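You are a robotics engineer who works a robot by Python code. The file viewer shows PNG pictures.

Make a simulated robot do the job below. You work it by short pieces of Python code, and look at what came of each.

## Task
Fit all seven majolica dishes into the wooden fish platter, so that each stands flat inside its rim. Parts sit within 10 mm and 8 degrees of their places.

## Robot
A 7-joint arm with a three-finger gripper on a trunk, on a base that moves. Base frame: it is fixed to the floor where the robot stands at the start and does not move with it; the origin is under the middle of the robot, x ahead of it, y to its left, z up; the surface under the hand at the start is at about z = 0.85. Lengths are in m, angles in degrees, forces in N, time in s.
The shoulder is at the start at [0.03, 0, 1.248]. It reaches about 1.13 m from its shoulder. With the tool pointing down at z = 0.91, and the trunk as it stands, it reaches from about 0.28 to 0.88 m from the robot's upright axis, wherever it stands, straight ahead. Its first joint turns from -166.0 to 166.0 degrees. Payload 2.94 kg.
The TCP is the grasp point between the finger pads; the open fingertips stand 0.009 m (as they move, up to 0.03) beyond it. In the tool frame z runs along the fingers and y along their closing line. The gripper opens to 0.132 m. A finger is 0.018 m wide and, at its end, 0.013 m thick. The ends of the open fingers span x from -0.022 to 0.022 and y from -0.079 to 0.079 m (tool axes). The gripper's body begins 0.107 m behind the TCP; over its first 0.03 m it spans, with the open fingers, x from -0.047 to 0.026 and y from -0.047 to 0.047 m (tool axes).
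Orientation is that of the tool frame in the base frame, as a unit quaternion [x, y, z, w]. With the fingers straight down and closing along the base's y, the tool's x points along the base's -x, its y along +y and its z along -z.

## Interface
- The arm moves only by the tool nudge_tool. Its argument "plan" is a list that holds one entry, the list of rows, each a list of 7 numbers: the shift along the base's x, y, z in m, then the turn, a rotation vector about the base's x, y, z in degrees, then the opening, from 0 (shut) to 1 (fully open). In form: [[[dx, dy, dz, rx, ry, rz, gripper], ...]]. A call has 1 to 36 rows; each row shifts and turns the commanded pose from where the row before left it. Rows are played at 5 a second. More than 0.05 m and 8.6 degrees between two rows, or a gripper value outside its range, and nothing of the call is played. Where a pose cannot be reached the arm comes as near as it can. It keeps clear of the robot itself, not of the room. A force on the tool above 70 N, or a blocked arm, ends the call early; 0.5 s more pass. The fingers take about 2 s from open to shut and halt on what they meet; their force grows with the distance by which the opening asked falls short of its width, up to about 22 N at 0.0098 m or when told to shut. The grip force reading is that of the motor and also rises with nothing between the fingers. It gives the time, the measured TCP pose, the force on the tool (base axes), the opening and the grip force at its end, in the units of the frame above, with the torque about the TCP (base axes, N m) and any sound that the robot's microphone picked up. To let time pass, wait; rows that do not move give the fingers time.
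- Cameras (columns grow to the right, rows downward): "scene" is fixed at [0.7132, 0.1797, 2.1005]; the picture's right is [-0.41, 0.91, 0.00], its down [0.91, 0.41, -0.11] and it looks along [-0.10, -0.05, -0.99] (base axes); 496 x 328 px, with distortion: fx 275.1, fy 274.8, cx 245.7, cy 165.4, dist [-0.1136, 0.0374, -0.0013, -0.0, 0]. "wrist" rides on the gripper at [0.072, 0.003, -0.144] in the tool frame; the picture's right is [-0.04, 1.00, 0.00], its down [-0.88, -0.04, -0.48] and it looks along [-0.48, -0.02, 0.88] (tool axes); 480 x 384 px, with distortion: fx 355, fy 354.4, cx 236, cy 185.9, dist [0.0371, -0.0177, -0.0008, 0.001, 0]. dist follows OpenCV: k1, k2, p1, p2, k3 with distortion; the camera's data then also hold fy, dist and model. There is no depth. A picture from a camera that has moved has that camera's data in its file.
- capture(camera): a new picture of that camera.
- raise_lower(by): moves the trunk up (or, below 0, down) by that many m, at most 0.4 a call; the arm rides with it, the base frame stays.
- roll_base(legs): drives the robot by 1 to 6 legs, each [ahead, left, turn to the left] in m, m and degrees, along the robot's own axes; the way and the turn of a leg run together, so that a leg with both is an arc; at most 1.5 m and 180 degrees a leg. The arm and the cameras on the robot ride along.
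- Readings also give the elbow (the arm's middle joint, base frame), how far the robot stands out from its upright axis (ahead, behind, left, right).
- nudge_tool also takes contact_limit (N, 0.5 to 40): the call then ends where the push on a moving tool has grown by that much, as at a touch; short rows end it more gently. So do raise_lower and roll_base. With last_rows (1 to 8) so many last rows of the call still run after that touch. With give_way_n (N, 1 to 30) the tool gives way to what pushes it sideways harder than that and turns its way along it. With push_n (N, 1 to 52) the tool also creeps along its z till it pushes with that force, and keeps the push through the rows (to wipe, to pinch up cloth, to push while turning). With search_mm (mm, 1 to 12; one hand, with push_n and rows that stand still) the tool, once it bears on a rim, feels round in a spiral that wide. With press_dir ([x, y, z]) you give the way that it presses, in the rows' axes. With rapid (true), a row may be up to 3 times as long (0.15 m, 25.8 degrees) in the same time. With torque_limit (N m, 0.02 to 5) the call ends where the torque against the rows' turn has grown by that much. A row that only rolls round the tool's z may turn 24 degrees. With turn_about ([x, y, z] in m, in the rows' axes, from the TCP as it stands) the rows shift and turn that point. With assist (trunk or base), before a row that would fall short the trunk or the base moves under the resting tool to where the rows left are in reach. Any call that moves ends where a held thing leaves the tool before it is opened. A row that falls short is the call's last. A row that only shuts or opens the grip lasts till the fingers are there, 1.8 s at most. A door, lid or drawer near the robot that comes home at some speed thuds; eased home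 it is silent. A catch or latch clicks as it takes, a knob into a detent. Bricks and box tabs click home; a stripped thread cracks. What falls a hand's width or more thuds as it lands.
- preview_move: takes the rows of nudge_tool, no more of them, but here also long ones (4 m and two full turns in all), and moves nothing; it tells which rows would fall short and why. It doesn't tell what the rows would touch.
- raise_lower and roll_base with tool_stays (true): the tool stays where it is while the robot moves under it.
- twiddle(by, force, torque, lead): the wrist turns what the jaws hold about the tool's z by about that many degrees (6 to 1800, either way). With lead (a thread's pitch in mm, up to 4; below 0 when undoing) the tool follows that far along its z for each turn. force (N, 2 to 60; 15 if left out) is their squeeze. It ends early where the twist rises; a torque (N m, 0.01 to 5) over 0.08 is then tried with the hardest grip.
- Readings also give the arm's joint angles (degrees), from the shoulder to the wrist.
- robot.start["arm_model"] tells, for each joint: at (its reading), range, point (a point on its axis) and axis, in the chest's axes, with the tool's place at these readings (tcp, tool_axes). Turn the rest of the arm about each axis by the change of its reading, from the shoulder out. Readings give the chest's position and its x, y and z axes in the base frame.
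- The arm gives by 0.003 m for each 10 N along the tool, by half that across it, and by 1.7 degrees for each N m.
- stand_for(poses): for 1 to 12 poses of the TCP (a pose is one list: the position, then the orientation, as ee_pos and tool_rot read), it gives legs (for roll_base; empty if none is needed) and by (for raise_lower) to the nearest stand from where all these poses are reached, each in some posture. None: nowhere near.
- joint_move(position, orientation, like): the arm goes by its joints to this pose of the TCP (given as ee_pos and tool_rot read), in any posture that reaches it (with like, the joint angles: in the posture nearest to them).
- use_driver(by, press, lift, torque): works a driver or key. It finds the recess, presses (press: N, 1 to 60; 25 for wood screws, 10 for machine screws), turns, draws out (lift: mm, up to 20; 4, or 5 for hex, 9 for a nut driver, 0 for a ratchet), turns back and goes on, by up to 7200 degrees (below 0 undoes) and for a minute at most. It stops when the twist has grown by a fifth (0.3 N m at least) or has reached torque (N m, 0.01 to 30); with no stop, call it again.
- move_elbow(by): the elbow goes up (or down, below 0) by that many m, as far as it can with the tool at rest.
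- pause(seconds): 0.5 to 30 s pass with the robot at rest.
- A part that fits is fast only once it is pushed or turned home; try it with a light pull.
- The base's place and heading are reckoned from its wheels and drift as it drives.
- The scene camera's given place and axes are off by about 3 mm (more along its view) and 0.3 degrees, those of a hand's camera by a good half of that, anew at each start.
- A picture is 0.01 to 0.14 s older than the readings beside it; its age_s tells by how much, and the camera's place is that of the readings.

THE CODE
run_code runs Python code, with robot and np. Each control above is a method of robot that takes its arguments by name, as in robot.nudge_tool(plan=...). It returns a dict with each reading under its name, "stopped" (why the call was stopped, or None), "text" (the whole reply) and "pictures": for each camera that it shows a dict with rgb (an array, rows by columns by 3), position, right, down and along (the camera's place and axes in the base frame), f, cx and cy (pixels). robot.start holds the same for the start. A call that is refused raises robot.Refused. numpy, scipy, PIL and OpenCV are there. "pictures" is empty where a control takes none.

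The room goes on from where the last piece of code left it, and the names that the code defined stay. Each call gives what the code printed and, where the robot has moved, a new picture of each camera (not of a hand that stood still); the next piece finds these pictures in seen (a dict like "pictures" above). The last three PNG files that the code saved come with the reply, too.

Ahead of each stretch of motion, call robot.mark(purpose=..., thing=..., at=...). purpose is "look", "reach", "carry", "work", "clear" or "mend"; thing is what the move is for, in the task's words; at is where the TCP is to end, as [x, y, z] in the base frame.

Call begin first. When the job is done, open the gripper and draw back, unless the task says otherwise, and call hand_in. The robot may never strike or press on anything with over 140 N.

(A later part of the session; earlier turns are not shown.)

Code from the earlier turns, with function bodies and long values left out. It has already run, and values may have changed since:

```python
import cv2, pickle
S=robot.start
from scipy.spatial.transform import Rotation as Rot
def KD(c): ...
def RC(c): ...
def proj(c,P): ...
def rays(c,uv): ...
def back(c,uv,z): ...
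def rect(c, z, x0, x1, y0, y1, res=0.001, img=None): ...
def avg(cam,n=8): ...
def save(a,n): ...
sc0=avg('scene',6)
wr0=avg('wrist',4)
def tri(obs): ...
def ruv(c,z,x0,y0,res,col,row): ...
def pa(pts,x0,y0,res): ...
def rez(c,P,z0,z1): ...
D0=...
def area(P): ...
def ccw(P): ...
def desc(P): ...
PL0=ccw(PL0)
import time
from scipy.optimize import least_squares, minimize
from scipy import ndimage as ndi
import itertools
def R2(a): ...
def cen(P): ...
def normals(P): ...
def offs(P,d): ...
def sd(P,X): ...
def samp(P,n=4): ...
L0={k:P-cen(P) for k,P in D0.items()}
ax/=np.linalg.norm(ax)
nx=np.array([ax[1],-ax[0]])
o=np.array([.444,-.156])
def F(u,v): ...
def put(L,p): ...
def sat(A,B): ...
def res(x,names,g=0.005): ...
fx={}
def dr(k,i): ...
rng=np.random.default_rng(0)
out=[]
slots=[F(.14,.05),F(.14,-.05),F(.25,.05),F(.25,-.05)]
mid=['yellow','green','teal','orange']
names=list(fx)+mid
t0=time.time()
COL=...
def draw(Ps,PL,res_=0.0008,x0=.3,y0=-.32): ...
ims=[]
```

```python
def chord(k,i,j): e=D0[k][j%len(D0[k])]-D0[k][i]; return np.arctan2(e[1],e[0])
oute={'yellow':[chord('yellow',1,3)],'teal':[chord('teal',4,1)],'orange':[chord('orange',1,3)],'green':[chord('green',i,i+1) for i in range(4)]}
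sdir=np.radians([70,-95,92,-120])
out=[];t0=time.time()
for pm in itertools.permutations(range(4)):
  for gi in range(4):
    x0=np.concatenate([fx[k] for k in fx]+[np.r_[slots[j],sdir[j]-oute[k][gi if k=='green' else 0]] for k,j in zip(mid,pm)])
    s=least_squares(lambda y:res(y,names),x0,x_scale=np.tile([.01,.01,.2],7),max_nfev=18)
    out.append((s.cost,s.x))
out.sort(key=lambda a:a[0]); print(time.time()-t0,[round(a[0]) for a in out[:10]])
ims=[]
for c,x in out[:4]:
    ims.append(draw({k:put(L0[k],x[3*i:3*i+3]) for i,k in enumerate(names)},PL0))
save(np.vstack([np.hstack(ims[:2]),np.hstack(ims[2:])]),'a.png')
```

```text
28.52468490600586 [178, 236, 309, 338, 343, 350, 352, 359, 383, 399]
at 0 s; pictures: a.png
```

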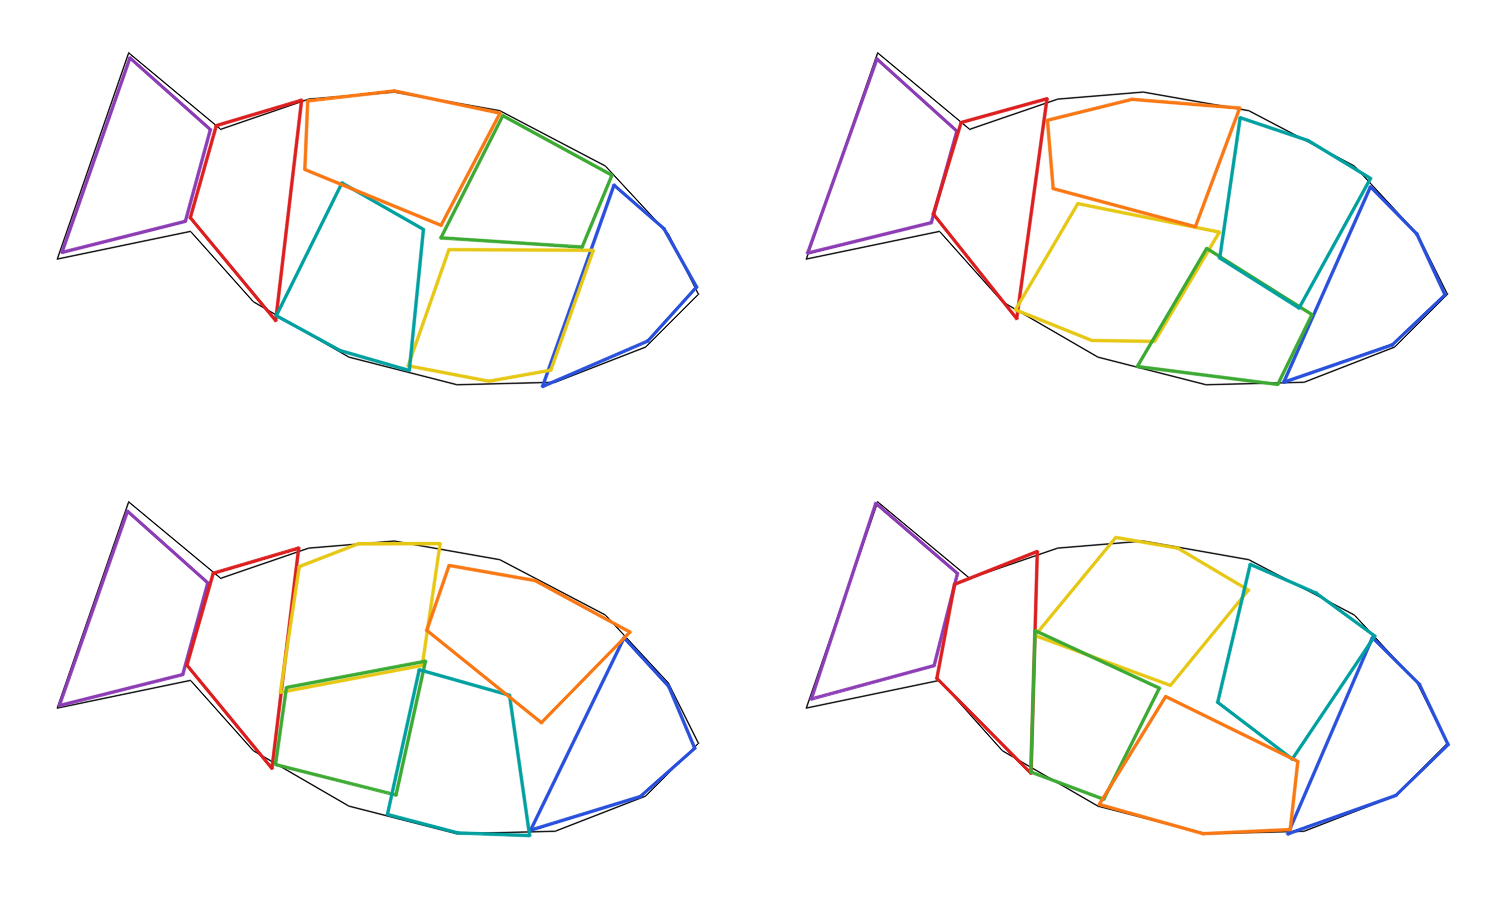

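```python
rs=0.0025; gx0,gy0=.27,-.34
X,Y=np.meshgrid(gx0+rs*np.arange(170),gy0+rs*np.arange(270),indexing='ij'); G=np.c_[X.ravel(),Y.ravel()]
occ0=(sd(PL0,G)>0).reshape(X.shape).astype(np.float32)
h=44; tx,ty=np.meshgrid(rs*np.arange(-h,h+1),rs*np.arange(-h,h+1),indexing='ij'); TG=np.c_[tx.ravel(),ty.ravel()]
angs=np.radians(np.arange(0,360,3)); TM={}
for k in L0:
    TM[k]=[]
    for a in angs:
        d=sd(L0[k]@R2(a).T,TG).reshape(tx.shape)
        TM[k].append((np.where((d>.002)&(d<.009),1.,np.where(d<0,-1+d*1500,0)).astype(np.float32),d<.003))
def cands(occ,k,n=5):
    op=np.pad(occ,h,constant_values=1)
    M=np.array([cv2.matchTemplate(op,t,cv2.TM_CCORR) for t,_ in TM[k]]); o=[]
    for _ in range(n):
        a,i,j=np.unravel_index(M.argmax(),M.shape); o.append((M[a,i,j],a,i,j))
        M[np.arange(a-4,a+5)%120,max(0,i-5):i+6,max(0,j-5):j+6]=-1e9
    return o
def stamp(occ,k,a,i,j):
    op=np.pad(occ,h); op[i:i+2*h+1,j:j+2*h+1][TM[k][a][1]]=1; return op[h:-h,h:-h].copy()
st={};occ=occ0
for k in ['purple','blue']:
    c=cands(occ,k); print(k,c); _,a,i,j=c[0]; st[k]=(a,i,j); occ=stamp(occ,k,a,i,j)
beam=[(0,st,occ)]; t0=time.time()
for lv in range(5):
    nb={}
    for s,st,occ in beam:
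        for k in L0:
            if k in st: continue
            for v,a,i,j in cands(occ,k,4):
                s2=dict(st); s2[k]=(a,i,j); key=tuple(sorted((q,w[0]//3,w[1]//4,w[2]//4) for q,w in s2.items()))
                if key not in nb or nb[key][0]<s+v: nb[key]=(s+v,s2,stamp(occ,k,a,i,j))
    beam=sorted(nb.values(),key=lambda b:-b[0])[:16]; print(lv,[round(b[0]) for b in beam],time.time()-t0)
ims=[];sols=[]
for s,st,occ in beam[:4]:
    x=np.concatenate([[gx0+st[k][1]*rs,gy0+st[k][2]*rs,angs[st[k][0]]] for k in names])
    s=least_squares(lambda y:res(y,names),x,x_scale=np.tile([.01,.01,.2],7),max_nfev=40); print(s.cost); sols.append(s.x)
    ims.append(draw({k:put(L0[k],s.x[3*i:3*i+3]) for i,k in enumerate(names)},PL0))
save(np.vstack([np.hstack(ims[:2]),np.hstack(ims[2:])]),'a.png')
```

```text
purple [(np.float32(317.99414), np.int64(70), np.int64(64), np.int64(53)), (np.float32(217.14355), np.int64(29), np.int64(64), np.int64(59)), (np.float32(192.3418), np.int64(109), np.int64(74), np.int64(58)), (np.float32(182.17578), np.int64(33), np.int64(62), np.int64(65)), (np.float32(174.74438), np.int64(73), np.int64(103), np.int64(204))]
blue [(np.float32(321.4497), np.int64(66), np.int64(106), np.int64(207)), (np.float32(181.8982), np.int64(102), np.int64(78), np.int64(189)), (np.float32(176.9961), np.int64(58), np.int64(116), np.int64(183)), (np.float32(175.10815), np.int64(42), np.int64(97), np.int64(103)), (np.float32(172.68356), np.int64(109), np.int64(64), np.int64(161))]
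0 [282, 257, 252, 237, 226, 219, 215, 213, 210, 206, 200, 199, 198, 197, 196, 196] 0.7627911567687988
1 [541, 539, 534, 534, 533, 524, 523, 522, 518, 518, 518, 516, 505, 503, 503, 501] 10.739865779876709
2 [864, 860, 849, 840, 838, 823, 820, 819, 816, 814, 814, 812, 807, 799, 799, 797] 18.84030532836914
3 [1164, 1136, 1125, 1122, 1118, 1118, 1116, 1116, 1115, 1114, 1114, 1110, 1107, 1104, 1102, 1093] 24.15171766281128
4 [1464, 1450, 1432, 1425, 1418, 1416, 1409, 1405, 1402, 1387, 1379, 1376, 1375, 1374, 1374, 1368] 26.952410459518433
39.04869564431634
39.642496985449846
105.01345330139324
106.66919713704954
at 0 s; pictures: a.png
```

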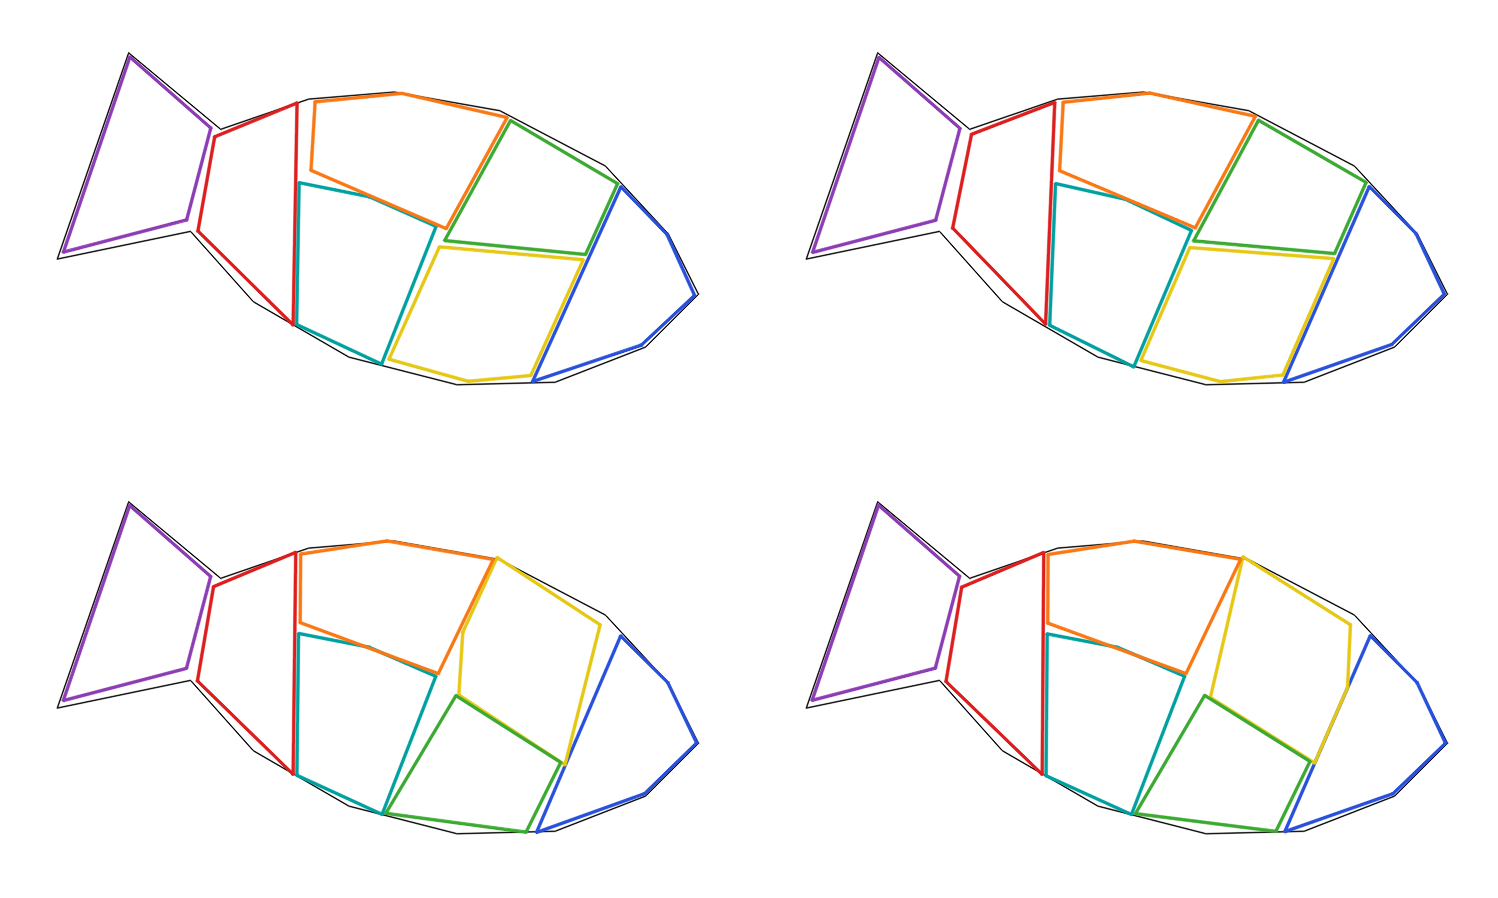

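```python
ims=[]
for k,P in D0.items():
    c=cen(P); r_=0.0004; x0,y0=c[0]-.1,c[1]-.1
    im=rect(sc0,.877,x0,x0+.2-1e-6,y0,y0+.2-1e-6,r_).copy()
    f=lambda P:np.round(np.c_[(P[:,1]-y0)/r_,(P[:,0]-x0)/r_]*16).astype(np.int32)
    cv2.polylines(im,[f(P)],True,(255,255,255),1,cv2.LINE_AA,4); ims.append(im)
ims.append(ims[0]*0)
save(np.vstack([np.hstack(ims[:4]),np.hstack(ims[4:])]),'a.png')
save(rect(wr0,.877,.57,.8,-.48,-.14,.00025),'b.png')
save(rect(wr0,.865,.32,.56,-.30,-.02,.00025),'c.png')
```

```text
at 0 s; pictures: a.png, b.png, c.png
```

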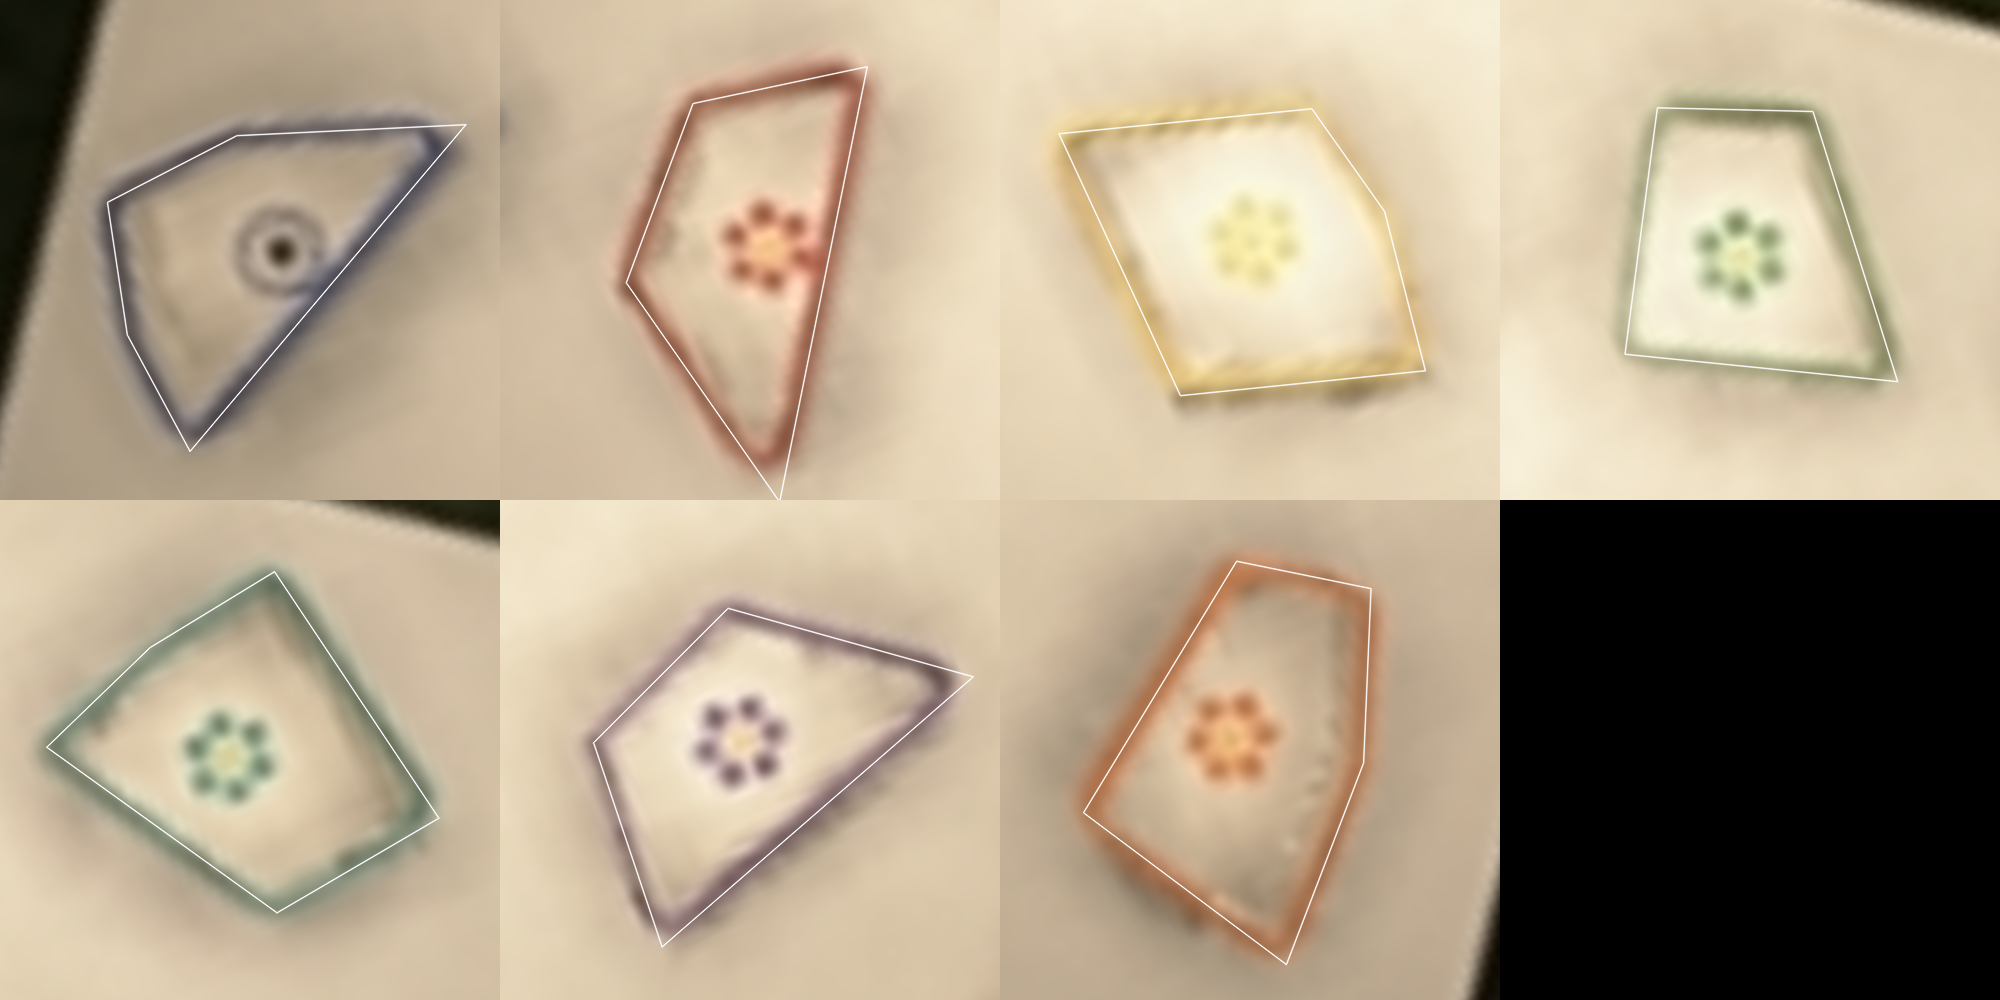

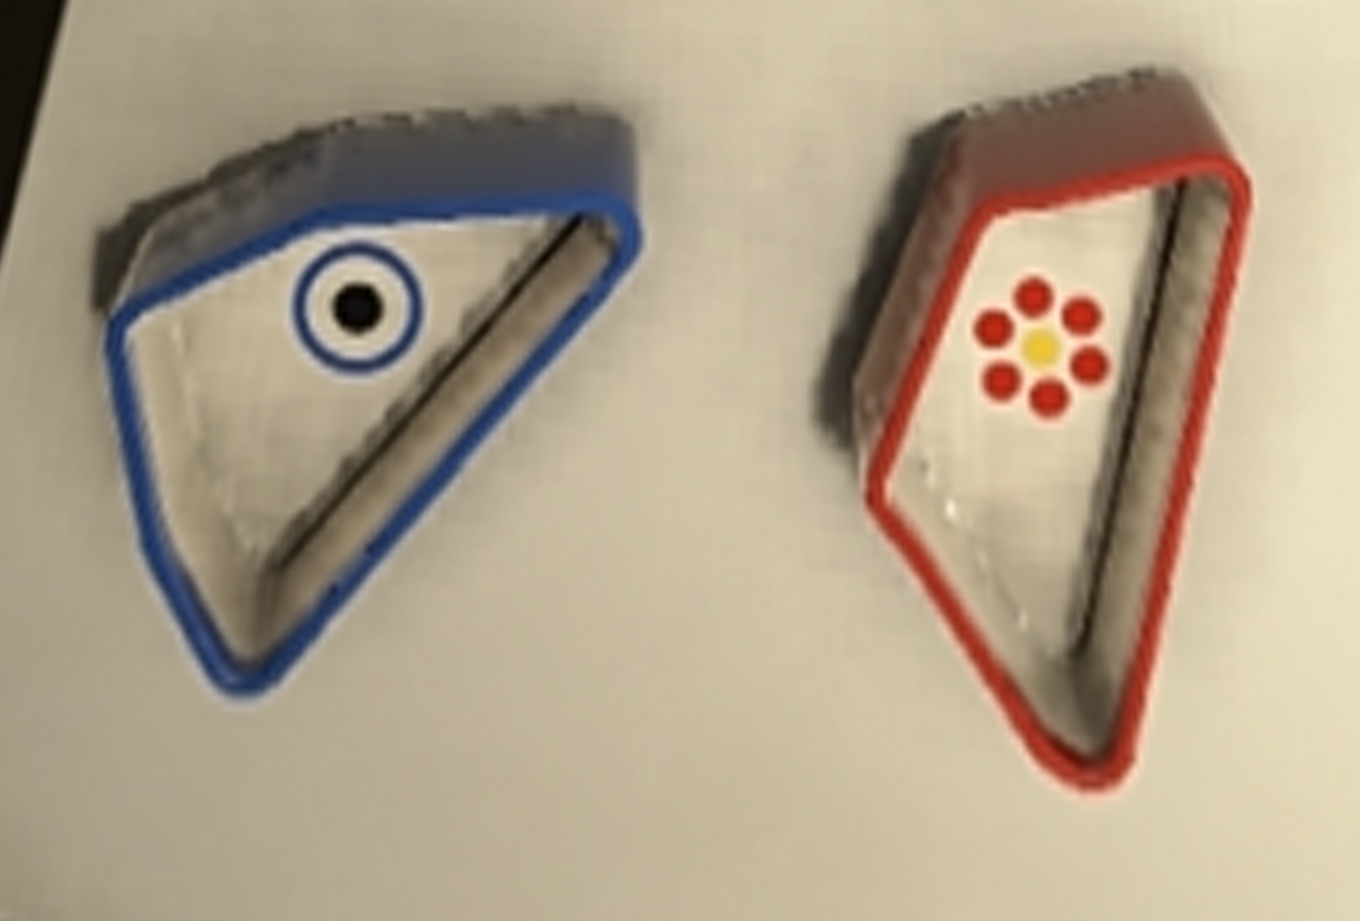

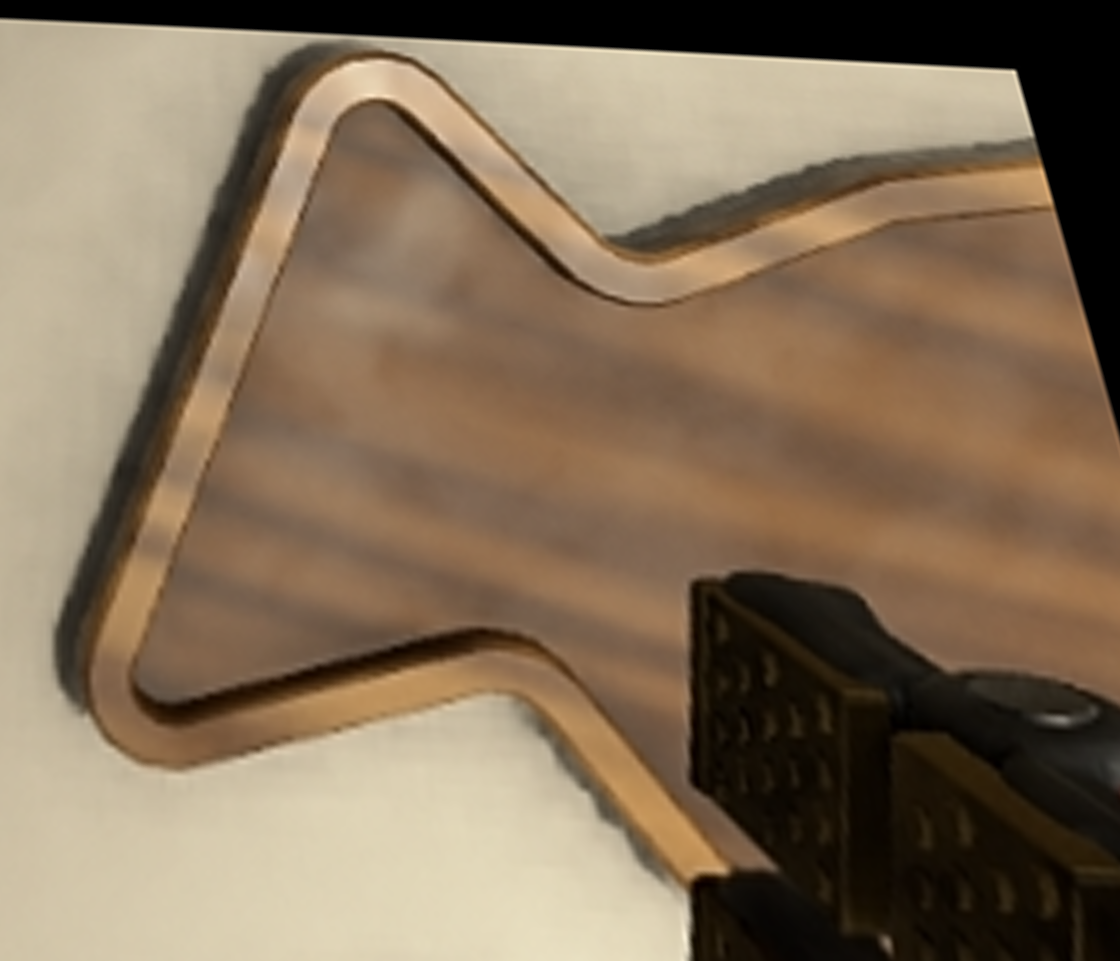

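```python
RIM={'blue':(35,70,150),'red':(190,40,30),'yellow':(235,190,40),'green':(70,140,55),'teal':(30,135,125),'purple':(105,55,135),'orange':(225,105,30)}
def smp(img,uv): 
    return np.stack([ndi.map_coordinates(img[...,i],[uv[...,1],uv[...,0]],order=3,mode='nearest') for i in range(3)],-1)
def IM(c): return c['f32'] if 'f32' in c else c['rgb'].astype(np.float32)
def chroma(c,k,W=(1,.925,.76)):
    W=np.array(W,float); W/=np.linalg.norm(W); C=np.array(RIM[k],float); w=C-(C@W)*W; w/=w@C
    return IM(c)@w
def edgepts(P,step=.003,m=.004):
    o=[];N=normals(P); n=len(P)
    turn=np.arccos(np.clip((N*np.roll(N,1,0)).sum(1),-1,1)); cut=m+.009*np.tan(turn/2)*(turn>1.2)
    for i in range(n):
        a,b=P[i],P[(i+1)%n]; L=np.linalg.norm(b-a)
        for s in np.arange(cut[i],L-cut[(i+1)%n],step): o.append((i,*(a+(b-a)*s/L),*N[i]))
    o=np.array(o); return o[:,0].astype(int),o[:,1:3],o[:,3:5]
def ridge(c,k,P,T,rng_=.009,thr=.12,step=.003,lev=.55):
    # T: maps Nx2 -> Nx3 ; returns edge idx, uv, local pts, width, peak
    ei,p,n=edgepts(P,step); t=np.linspace(-rng_,rng_,91)
    q=p[:,None]+n[:,None]*t[None,:,None]; uv=proj(c,T(q.reshape(-1,2))).reshape(len(p),len(t),2)
    A=ndi.map_coordinates(chroma(c,k),[uv[...,1],uv[...,0]],order=3,mode='nearest'); H,W=c['rgb'].shape[:2]; o=[]
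    for j,a in enumerate(A):
        m=a.argmax(); b=max(0,a.min()); l=b+(a[m]-b)*lev
        if a[m]-b<thr: continue
        lo=m
        while lo>0 and a[lo]>l: lo-=1
        hi=m
        while hi<len(t)-1 and a[hi]>l: hi+=1
        if a[lo]>l or a[hi]>l: continue
        u=uv[j,[lo,hi]]
        if u.min()<1 or u[:,0].max()>W-2 or u[:,1].max()>H-2: continue
        t0=np.interp(l,a[lo:lo+2],t[lo:lo+2]); t1=np.interp(l,a[[hi,hi-1]],t[[hi,hi-1]])
        o.append((ei[j],*(p[j]+n[j]*(t0+t1)/2),t1-t0,a[m],*n[j]))
    o=np.array(o).reshape(-1,7); return dict(e=o[:,0].astype(int),p=o[:,1:3],uv=proj(c,T(o[:,1:3])),w=o[:,3],a=o[:,4],n=o[:,5:7])
def flat(z): return lambda p:np.c_[p,np.full(len(p),z)]
def fitpoly(P,e,p):
    def f(x):
        Q=x.reshape(-1,2); return np.r_[((p-Q[e])*normals(Q)[e]).sum(1)*1000,(x-P.ravel())*20]
    s=least_squares(f,P.ravel(),loss='soft_l1',f_scale=.4,x_scale=.001); return s.x.reshape(-1,2),s.fun[:len(e)]
D1={};ims=[]
for k,P in D0.items():
    for it in range(2):
        o=ridge(sc0,k,P,flat(.877),thr=.08,step=.002); P,r=fitpoly(P,o['e'],o['p'])
    D1[k]=P; print(k,len(r),r.std().round(2),*desc(P))
    c=cen(P); r_=0.0004; x0,y0=c[0]-.1,c[1]-.1
    im=rect(sc0,.877,x0,x0+.2-1e-6,y0,y0+.2-1e-6,r_,img=chroma(sc0,k).astype(np.float32)); im=np.dstack([np.clip(im/im.max()*255,0,255).astype(np.uint8)]*3)
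    f=lambda P:np.round(np.c_[(P[:,1]-y0)/r_,(P[:,0]-x0)/r_]*16).astype(np.int32)
    cv2.polylines(im,[f(P)],True,(0,0,255),1,cv2.LINE_AA,4)
    for q in f(o['p']): cv2.circle(im,tuple(int(v) for v in q),24,(255,0,0),-1,cv2.LINE_AA,4)
    ims.append(im)
ims.append(ims[0]*0)
save(np.vstack([np.hstack(ims[:4]),np.hstack(ims[4:])]),'a.png')
DW={}
for k in ['blue','red']:
    P=D1[k]+[-.003,.006]
    for it in range(2):
        o=ridge(wr0,k,P,flat(.877),thr=.3,step=.002,lev=.65); P,r=fitpoly(P,o['e'],o['p'])
    DW[k]=P; print(k,len(r),r.std().round(2),*desc(P),cen(P)-cen(D1[k]),[np.median(o['w'][o['e']==i]).round(4) for i in range(len(P))])
```

```text
blue 98 1.12 len [ 41.2 180.8 100.3  56.   73.1] dir [ 25.7 139.7 -84.7 -68.5  13.6] ang at vertex [167.9  65.9  44.4 163.8  97.9] area 9834
red 153 0.26 len [107.3 178.7  71.3  73.7] dir [ 33.3 168.2 -76.8 -20.7] ang at vertex [125.9  45.1  65.  123.9] area 8977
yellow 175 0.45 len [ 97.4  59.6  58.1 105.5 113.1] dir [  93.6 -168.2 -146.6  -83.3   27.2] ang at vertex [113.6  81.8 158.3 116.7  69.5] area 11558
green 140 0.16 len [110.4 112.3  62.3  98.9] dir [  83.9 -162.2  -92.7   -7.7] ang at vertex [ 88.4  66.1 110.5  95. ] area 8733
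teal 138 0.75 len [ 77.5 116.   78.1 121.3  41.6] dir [ -52.6   54.4  119.2 -146.3  -53.9] ang at vertex [178.8  73.  115.1  85.6  87.5] area 11347
purple 106 0.73 len [ 80.2 166.7 106.2  69.2] dir [  16.5  129.8 -101.5  -42.5] ang at vertex [121.   66.6  51.3 121. ] area 9288
orange 162 0.25 len [ 98.9  82.3  69.9  54.5 119.4] dir [  54.5  158.   176.3 -103.6  -31.9] ang at vertex [ 93.6  76.6 161.7  99.9 108.3] area 10889
blue 157 0.17 len [ 45.3 170.2  89.7  59.6  59.6] dir [ 28.5 139.5 -86.6 -64.4  10.8] ang at vertex [162.3  69.   46.1 157.8 104.7] area 8977 [-0.00405238  0.01034191] [np.float64(0.0051), np.float64(0.0051), np.float64(0.0057), np.float64(0.0053), np.float64(0.0052)]
red 165 0.18 len [105.6 176.5  70.   74.9] dir [ 33.5 167.9 -78.  -21. ] ang at vertex [125.5  45.6  65.8 123. ] area 8856 [-0.00468545  0.00454619] [np.float64(0.0047), np.float64(0.0044), np.float64(0.0054), np.float64(0.0046)]
at 0 s; pictures: a.png
```

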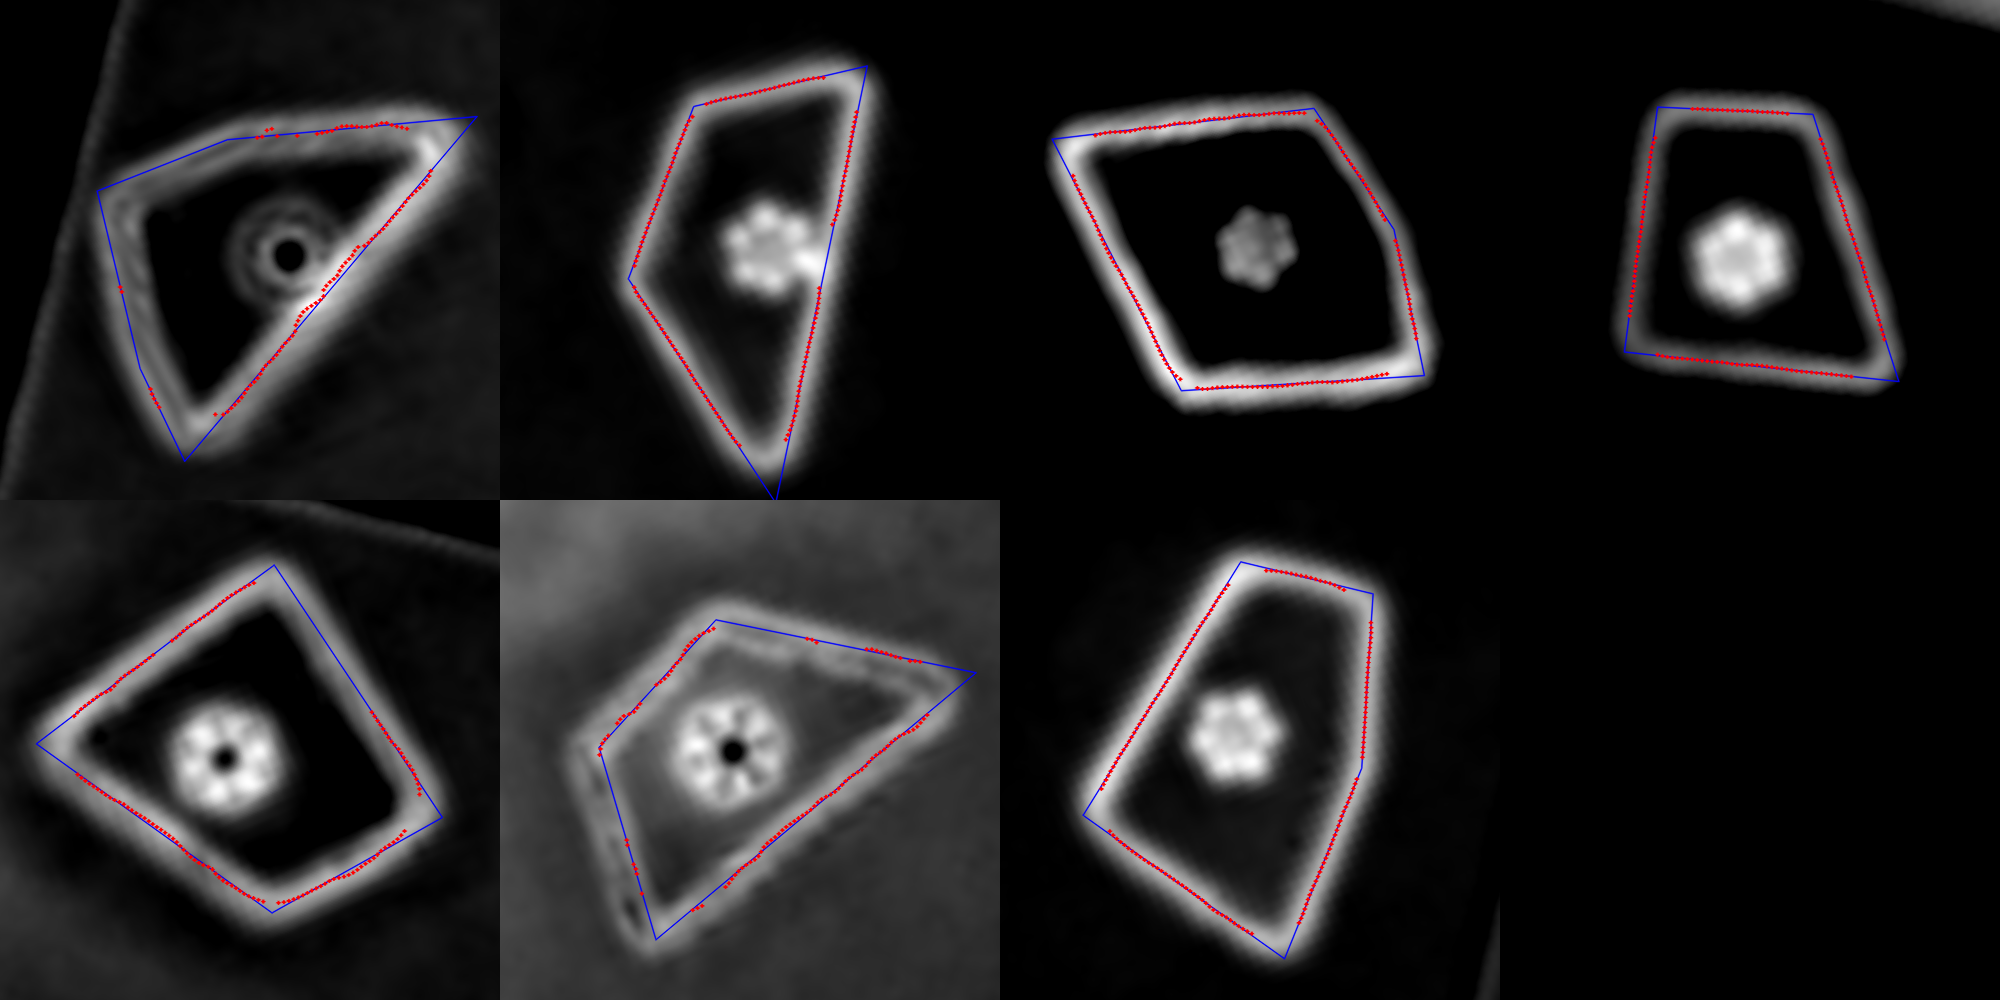

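```python
def wrap(a): return (a+180)%360-180
SOL={k:sols[1][3*i:3*i+3] for i,k in enumerate(names)}
for k in names:
    P=D0[k]; Q=put(L0[k],SOL[k]); c=cen(P); print(k,'turn',round(wrap(np.degrees(SOL[k][2]))),SOL[k][:2].round(3))
    for i in range(len(P)):
        j=(i+1)%len(P); L=np.linalg.norm(P[j]-P[i]); e=(P[j]-P[i])/L; s0=(c-P[i])@e; s=np.clip(s0,.024,L-.024); g=P[i]+e*s; q=Q[i]+(Q[j]-Q[i])*s/L
        ps=wrap(np.degrees(np.arctan2(e[1],e[0]))-180); pd=wrap(ps+np.degrees(SOL[k][2])); t=''
        for b in [(0,0),(.12,.45)]:
            az=lambda p:np.degrees(np.arctan2(p[1]-b[1],p[0]-b[0]-.03))
            t+=' | r %.2f %.2f j7 %4.0f %4.0f'%(np.linalg.norm(g-b),np.linalg.norm(q-b),wrap(az(g)-ps),wrap(az(q)-pd))
        print('  e%d L%3.0f %s lever %3.0f off %3.0f psi %4.0f -> %4.0f'%(i,L*1000,'OUT' if sd(PL0,q)[0]>-.012 else 'in ',-(c-g)@normals(P)[i]*1000,(s0-s)*1000,ps,pd),t)
R0=Rot.from_quat([0,1,0,0])
def RT(psi): return Rot.from_euler('z',psi,degrees=True)*R0
last=S
def yaw(r): 
    y=Rot.from_quat(r['tool_rot']).as_matrix()[:,1]; return np.degrees(np.arctan2(-y[0],y[1]))
from scipy.interpolate import PchipInterpolator
def rows(pts,dpsi,Rend,g,g0=None,v=.04,w=8.,nmin=3):
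    # smooth path through pts from the present pose, yaw by dpsi (picks the way round), ends at Rend
    p0=np.array(last['ee_pos']); Rs=Rot.from_quat(last['tool_rot']); P=np.vstack([p0]+[np.array(p,float) for p in pts])
    d=np.r_[0,np.cumsum(np.linalg.norm(np.diff(P,axis=0),axis=1)+1e-6)]; f=PchipInterpolator(d/d[-1],P)
    rem=((Rot.from_euler('z',dpsi,degrees=True)*Rs).inv()*Rend).as_rotvec()
    for n in range(nmin,37):
        k=np.arange(n); sp=np.minimum(1,np.minimum(k+1,n-k)/3.); s=np.r_[0,np.cumsum(sp)]/sp.sum()
        pp=f(s); RR=[Rot.from_euler('z',dpsi*t,degrees=True)*Rs*Rot.from_rotvec(rem*t) for t in s]
        dp=np.diff(pp,axis=0); dr_=np.array([(RR[i+1]*RR[i].inv()).as_rotvec(degrees=True) for i in range(n)])
        if np.linalg.norm(dp,axis=1).max()<=v and np.linalg.norm(dr_,axis=1).max()<=w: break
    gg=np.full(n,g) if g0 is None else g0+(g-g0)*s[1:]
    return np.c_[dp,dr_,gg].tolist()
P=DW['blue']; e=P[2]-P[1]; e/=np.linalg.norm(e); g=P[1]+e*((cen(P)-P[1])@e); ps=np.degrees(np.arctan2(e[1],e[0]))-180
print(g,ps)
print(robot.preview_move(plan=[rows([[*g,.96]],ps,RT(ps),.25)])['text'])
```

```text
purple turn -150 [ 0.431 -0.207]
  e0 L 86 OUT lever  59 off  -1 psi -161 ->   49  | r 0.88 0.42 j7 -180  -74 | r 0.74 0.67 j7  147 -118
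  e1 L165 OUT lever  36 off   0 psi  -49 ->  161  | r 0.91 0.48 j7   72  167 | r 0.73 0.75 j7   41  130
  e2 L102 OUT lever  52 off   0 psi   74 ->  -75  | r 0.84 0.52 j7  -50   52 | r 0.66 0.74 j7  -84   13
  e3 L 76 in  lever  47 off   0 psi  135 ->  -15  | r 0.84 0.47 j7 -114   -7 | r 0.68 0.69 j7 -149  -50
red turn 9 [ 0.461 -0.11 ]
  e0 L107 OUT lever  48 off  -6 psi -145 -> -136  | r 0.76 0.52 j7  125  119 | r 0.92 0.70 j7   94   77
  e1 L178 in  lever  31 off   0 psi  -11 ->   -2  | r 0.72 0.47 j7   -4   -8 | r 0.86 0.63 j7  -38  -57
  e2 L 71 OUT lever  62 off  14 psi  102 ->  111  | r 0.66 0.42 j7 -122 -129 | r 0.83 0.63 j7 -157 -177
  e3 L 77 in  lever  42 off   0 psi  160 ->  169  | r 0.72 0.48 j7  179  172 | r 0.90 0.69 j7  147  128
blue turn -163 [0.533 0.176]
  e0 L 53 OUT lever  59 off -30 psi -152 ->   45  | r 0.85 0.51 j7  120  -21 | r 1.08 0.43 j7   95  -83
  e1 L171 in  lever  33 off   0 psi  -40 ->  156  | r 0.79 0.54 j7   11 -140 | r 1.01 0.50 j7  -16  164
  e2 L 92 OUT lever  46 off  21 psi   93 ->  -71  | r 0.74 0.61 j7 -125   88 | r 0.98 0.54 j7 -153   38
  e3 L 58 OUT lever  43 off  -8 psi  117 ->  -46  | r 0.77 0.60 j7 -152   68 | r 1.02 0.50 j7 -178   16
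  e4 L 54 OUT lever  54 off   0 psi -171 ->   25  | r 0.82 0.56 j7  137   -0 | r 1.07 0.45 j7  112  -57
yellow turn -119 [0.55  0.069]
  e0 L 99 in  lever  55 off   0 psi  -84 ->  157  | r 0.85 0.53 j7   85 -154 | r 0.85 0.59 j7   52  155
  e1 L 66 OUT lever  56 off  22 psi   14 -> -105  | r 0.80 0.60 j7  -10  108 | r 0.78 0.63 j7  -45   62
  e2 L 50 OUT lever  53 off  -6 psi   35 ->  -84  | r 0.76 0.61 j7  -32   92 | r 0.75 0.61 j7  -69   45
  e3 L102 in  lever  54 off   0 psi   96 ->  -24  | r 0.74 0.58 j7  -96   36 | r 0.76 0.56 j7 -133  -14
  e4 L115 in  lever  50 off   0 psi -155 ->   86  | r 0.81 0.51 j7  152  -77 | r 0.85 0.54 j7  119 -133
green turn -113 [0.458 0.106]
  e0 L110 in  lever  46 off   0 psi  -96 ->  152  | r 0.69 0.44 j7  128 -143 | r 0.48 0.50 j7   83  155
  e1 L113 in  lever  40 off   0 psi   17 ->  -95  | r 0.66 0.51 j7   21  107 | r 0.41 0.51 j7  -25   50
  e2 L 62 in  lever  56 off  -0 psi   89 ->  -24  | r 0.61 0.51 j7  -50   43 | r 0.38 0.46 j7 -104  -18
  e3 L 99 OUT lever  44 off   0 psi  173 ->   60  | r 0.62 0.44 j7 -141  -42 | r 0.44 0.44 j7  168 -110
teal turn -57 [ 0.515 -0.031]
  e0 L 57 in  lever  58 off -24 psi  134 ->   77  | r 0.76 0.46 j7  -91  -83 | r 0.45 0.60 j7 -127 -136
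  e1 L113 in  lever  47 off   0 psi -126 ->  178  | r 0.82 0.52 j7  167  173 | r 0.51 0.66 j7  135  127
  e2 L 75 OUT lever  61 off  -0 psi  -60 -> -116  | r 0.87 0.57 j7  104  110 | r 0.54 0.68 j7   76   66
  e3 L118 in  lever  48 off   0 psi   34 ->  -23  | r 0.82 0.53 j7   15   24 | r 0.47 0.60 j7  -14  -26
  e4 L 58 in  lever  56 off  11 psi  121 ->   65  | r 0.76 0.47 j7  -75  -64 | r 0.43 0.57 j7 -108 -119
orange turn 99 [0.42  0.002]
  e0 L101 in  lever  60 off   0 psi -127 ->  -28  | r 1.11 0.45 j7  152   36 | r 0.89 0.51 j7  128  -25
  e1 L 86 OUT lever  44 off  12 psi  -21 ->   78  | r 1.12 0.38 j7   50  -74 | r 0.87 0.50 j7   27 -139
  e2 L 70 OUT lever  45 off -21 psi   -2 ->   96  | r 1.09 0.38 j7   33 -100 | r 0.83 0.54 j7    9 -160
  e3 L 55 in  lever  73 off   3 psi   78 ->  177  | r 1.03 0.42 j7  -47  173 | r 0.77 0.60 j7  -73  120
  e4 L118 in  lever  44 off   0 psi  149 -> -113  | r 1.04 0.46 j7 -122  111 | r 0.82 0.58 j7 -148   57
[ 0.68997524 -0.37028806] -40.519116634476745
every row is in reach
at 0 s; pictures: scene, wrist
```

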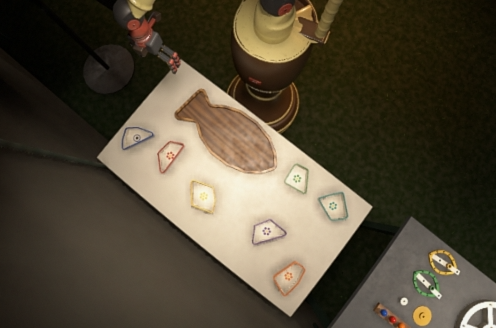

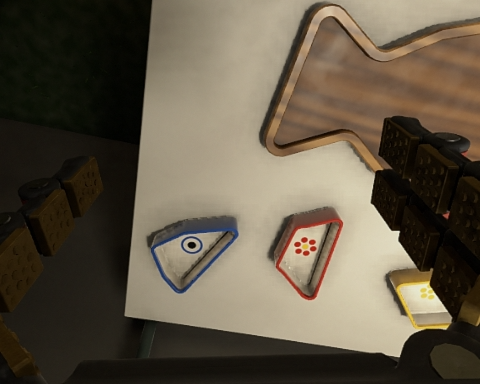

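```python
V=[]  # wrist views
wr0['ee']=np.array(S['ee_pos']); wr0['q']=np.array(S['tool_rot']); wr0['tag']='start'; V.append(wr0)
def snap(tag,n=3):
    c=avg('wrist',n); c['ee']=np.array(last['ee_pos']); c['q']=np.array(last['tool_rot']); c['tag']=tag; c['gw']=last['grip_width']; V.append(c); return c
def big(c,n='a.png',s=3): save(cv2.resize(c['rgb'],None,fx=s,fy=s,interpolation=cv2.INTER_CUBIC),n)
def play(R,**kw):
    global last
    last=robot.nudge_tool(plan=[R],**kw); print(len(R),'rows;',last['stopped'],{k:last[k] for k in ['time','ee_pos','tool_rot','ft_force','wrist_torque','grip_width','grasp_force','joint angles']},'yaw',round(yaw(last),2))
    ex=[l for l in last['text'].split('\n') if l.split(':')[0] not in S]; 
    if ex: print(ex)
    return last
robot.mark(purpose='reach',thing='blue majolica dish (head)',at=[float(g[0]),float(g[1]),.885])
play(rows([[*g,.96]],ps,RT(ps),.22))
c=snap('pre_blue'); big(c); print({k:c[k] for k in ['position','right','down','along']})
```

```text
12 rows; None {'time': 3.6, 'ee_pos': [0.6877, -0.3702, 0.9633], 'tool_rot': [0.348, 0.938, 0.0, 0.0], 'ft_force': [0.5, 0.4, 0.4], 'wrist_torque': [-0.04, -0.02, -0.01], 'grip_width': 0.0294, 'grasp_force': 0.1, 'joint angles': [29.4, 50.6, 13.2, 62.9, -0.1, 52.8, 11.4]} yaw -40.71
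["joints allow a turn about the tool's z of: [160.0, -180.0]"]
{'position': array([ 0.635 , -0.3198,  1.1062]), 'right': array([ 0.6854,  0.7282, -0.0029]), 'down': array([ 0.6408, -0.6013,  0.4772]), 'along': array([ 0.3457, -0.329 , -0.8787])}
at 4 s; pictures: scene, wrist, a.png
```

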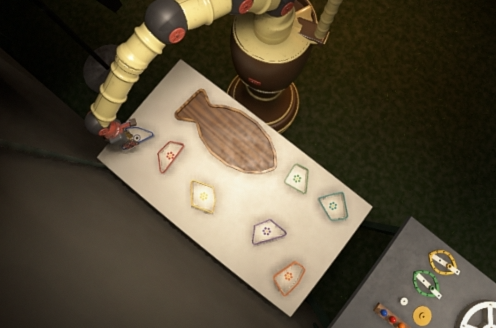

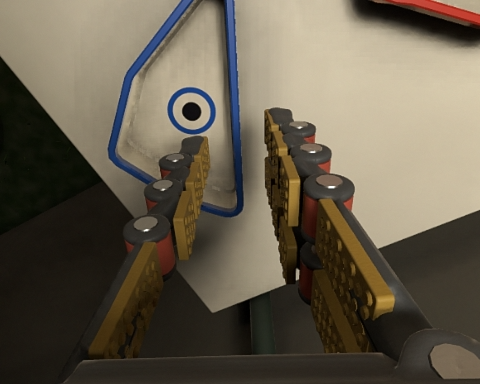

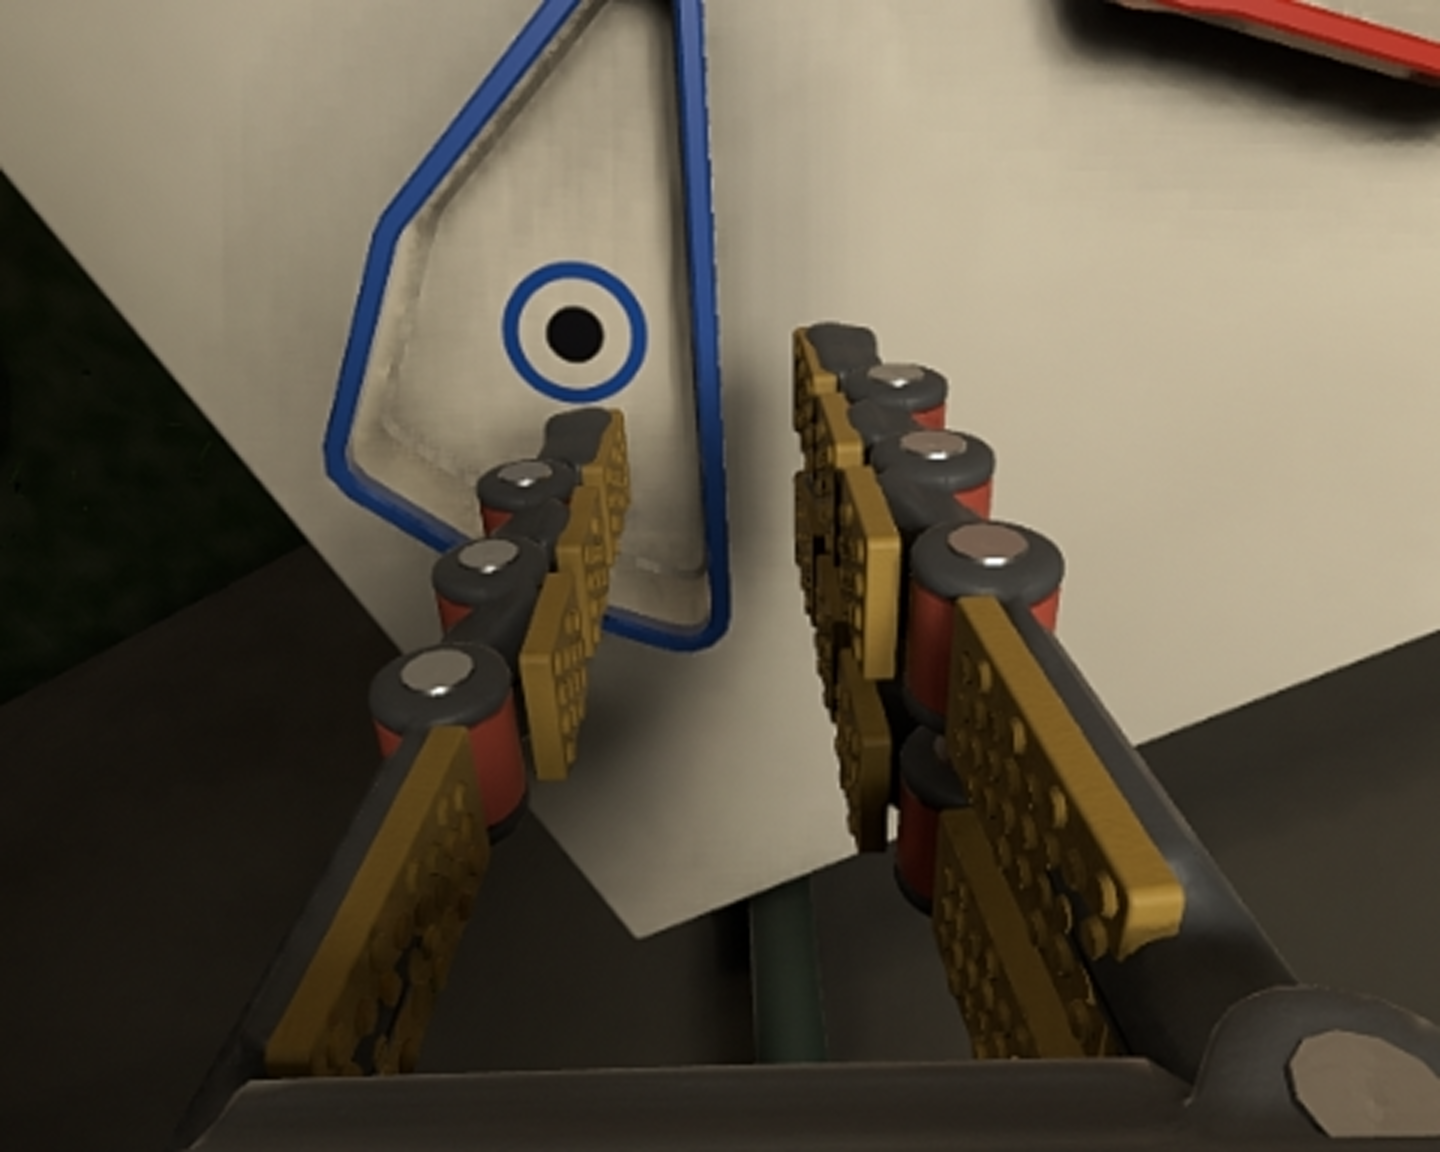

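```python
r=robot.capture(camera='wrist'); print(r.keys(), r['pictures']['wrist']['position'], seen['wrist']['position'],r['pictures']['wrist']['age_s'])
c2=snap('pre_blue2'); print(np.abs(c2['f32']-c['f32']).mean(), cv2.phaseCorrelate(c2['f32'][:128,100:260,0].astype(float),c['f32'][:128,100:260,0].astype(float)))
def u3(x,y): return np.array([(x+.5)/3-.5,(y+.5)/3-.5])
def darkc(c,uv,r):
    g_=IM(c).mean(-1); yy,xx=np.mgrid[:g_.shape[0],:g_.shape[1]]
    for _ in range(3):
        m=np.hypot(xx-uv[0],yy-uv[1])<r; w=np.clip(np.percentile(g_[m],80)*.8-g_,0,None)*m; uv=np.array([(w*xx).sum(),(w*yy).sum()])/w.sum()
    return uv
print('eye',tri([(wr0,darkc(wr0,u3(575,735),6)),(c2,darkc(c2,u3(575,334),14))]))
print('corner',tri([(wr0,u3(374,947)),(c2,u3(639,939))]))
for z in [.873,.877,.881,.885]:
    o=ridge(wr0,'blue',DW['blue'],flat(.877),thr=.3,step=.002,lev=.65); P,_=fitpoly(rez(wr0,DW['blue'],.877,z),o['e'],back(wr0,o['uv'],z)[:,:2])
    o=ridge(c2,'blue',P,flat(z),thr=.3); d=((o['p']-P[o['e']])*o['n']).sum(1)*1000
    print(z,[(np.median(d[o['e']==i]).round(1),np.median(o['w'][o['e']==i]*1000).round(1)) for i in range(5) if (o['e']==i).any()])
Rt=Rot.from_quat(last['tool_rot']).as_matrix(); cp=np.array([.072,.003,-.144])
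print(RC(c2)@Rt, RC(wr0)@Rot.from_quat(S['tool_rot']).as_matrix(),(c2['position']-c2['ee'])@Rt)
for uv,x in [(u3(795,329),.022),(u3(622,410),.009),(u3(797,476),-.004)]:
    d=rays(c2,uv)[0]@Rt; print(cp+d*(x-cp[0])/d[0])
Rs=Rot.from_quat(S['tool_rot']).as_matrix()
for uv,x in [(u3(1155,355),.022),(u3(288,473),.009),(u3(1128,515),-.004)]:
    d=rays(wr0,uv)[0]@Rs; print(cp+d*(x-cp[0])/d[0])
```

```text
dict_keys(['stopped', 'text', 'taken', 'pictures']) [ 0.635  -0.3198  1.1062] [ 0.635  -0.3198  1.1062] 0.106
1.642305 ((0.004904300268108841, -0.0017976690088090663), 0.9990119017056767)
eye (array([ 0.66739703, -0.39617231,  0.85051654]), [array([ 0.1, -0.4,  0.1]), array([-0.1,  0.4, -0.1])])
corner (array([ 0.82928482, -0.53686604,  0.84396269]), [array([ 0.7, -0.7,  1.2]), array([-0.7,  0.7, -1.2])])
0.873 [(np.float64(1.6), np.float64(5.4)), (np.float64(-3.9), np.float64(4.8)), (np.float64(5.2), np.float64(4.5)), (np.float64(5.7), np.float64(4.5)), (np.float64(2.3), np.float64(5.8))]
0.877 [(np.float64(1.9), np.float64(5.4)), (np.float64(-2.0), np.float64(4.7)), (np.float64(2.1), np.float64(4.5)), (np.float64(2.7), np.float64(4.4)), (np.float64(1.8), np.float64(5.7))]
0.881 [(np.float64(2.2), np.float64(5.4)), (np.float64(-0.1), np.float64(4.6)), (np.float64(-1.0), np.float64(4.4)), (np.float64(-0.3), np.float64(4.3)), (np.float64(1.4), np.float64(5.6))]
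0.885 [(np.float64(2.4), np.float64(5.2)), (np.float64(1.8), np.float64(4.6)), (np.float64(-4.1), np.float64(4.3)), (np.float64(-3.4), np.float64(4.2)), (np.float64(0.9), np.float64(5.5))]
[[-0.04463391  0.99899912  0.00292702]
 [-0.87795932 -0.03782773 -0.47723841]
 [-0.47665003 -0.02387082  0.87876899]] [[-0.04498333  0.99898499  0.0023409 ]
 [-0.87834687 -0.03843459 -0.47647619]
 [-0.4759026  -0.02348961  0.87918426]] [ 0.0728201   0.00383177 -0.1429    ]
[0.022      0.01411517 0.02466726]
[ 0.009     -0.0150064  0.0259621]
[-0.004       0.01434907  0.02494623]
[0.022      0.06379976 0.00405549]
[ 0.009      -0.06417595  0.00485617]
[-0.004       0.06419468  0.0053569 ]
at 4 s; pictures: none, as the robot has not moved
```

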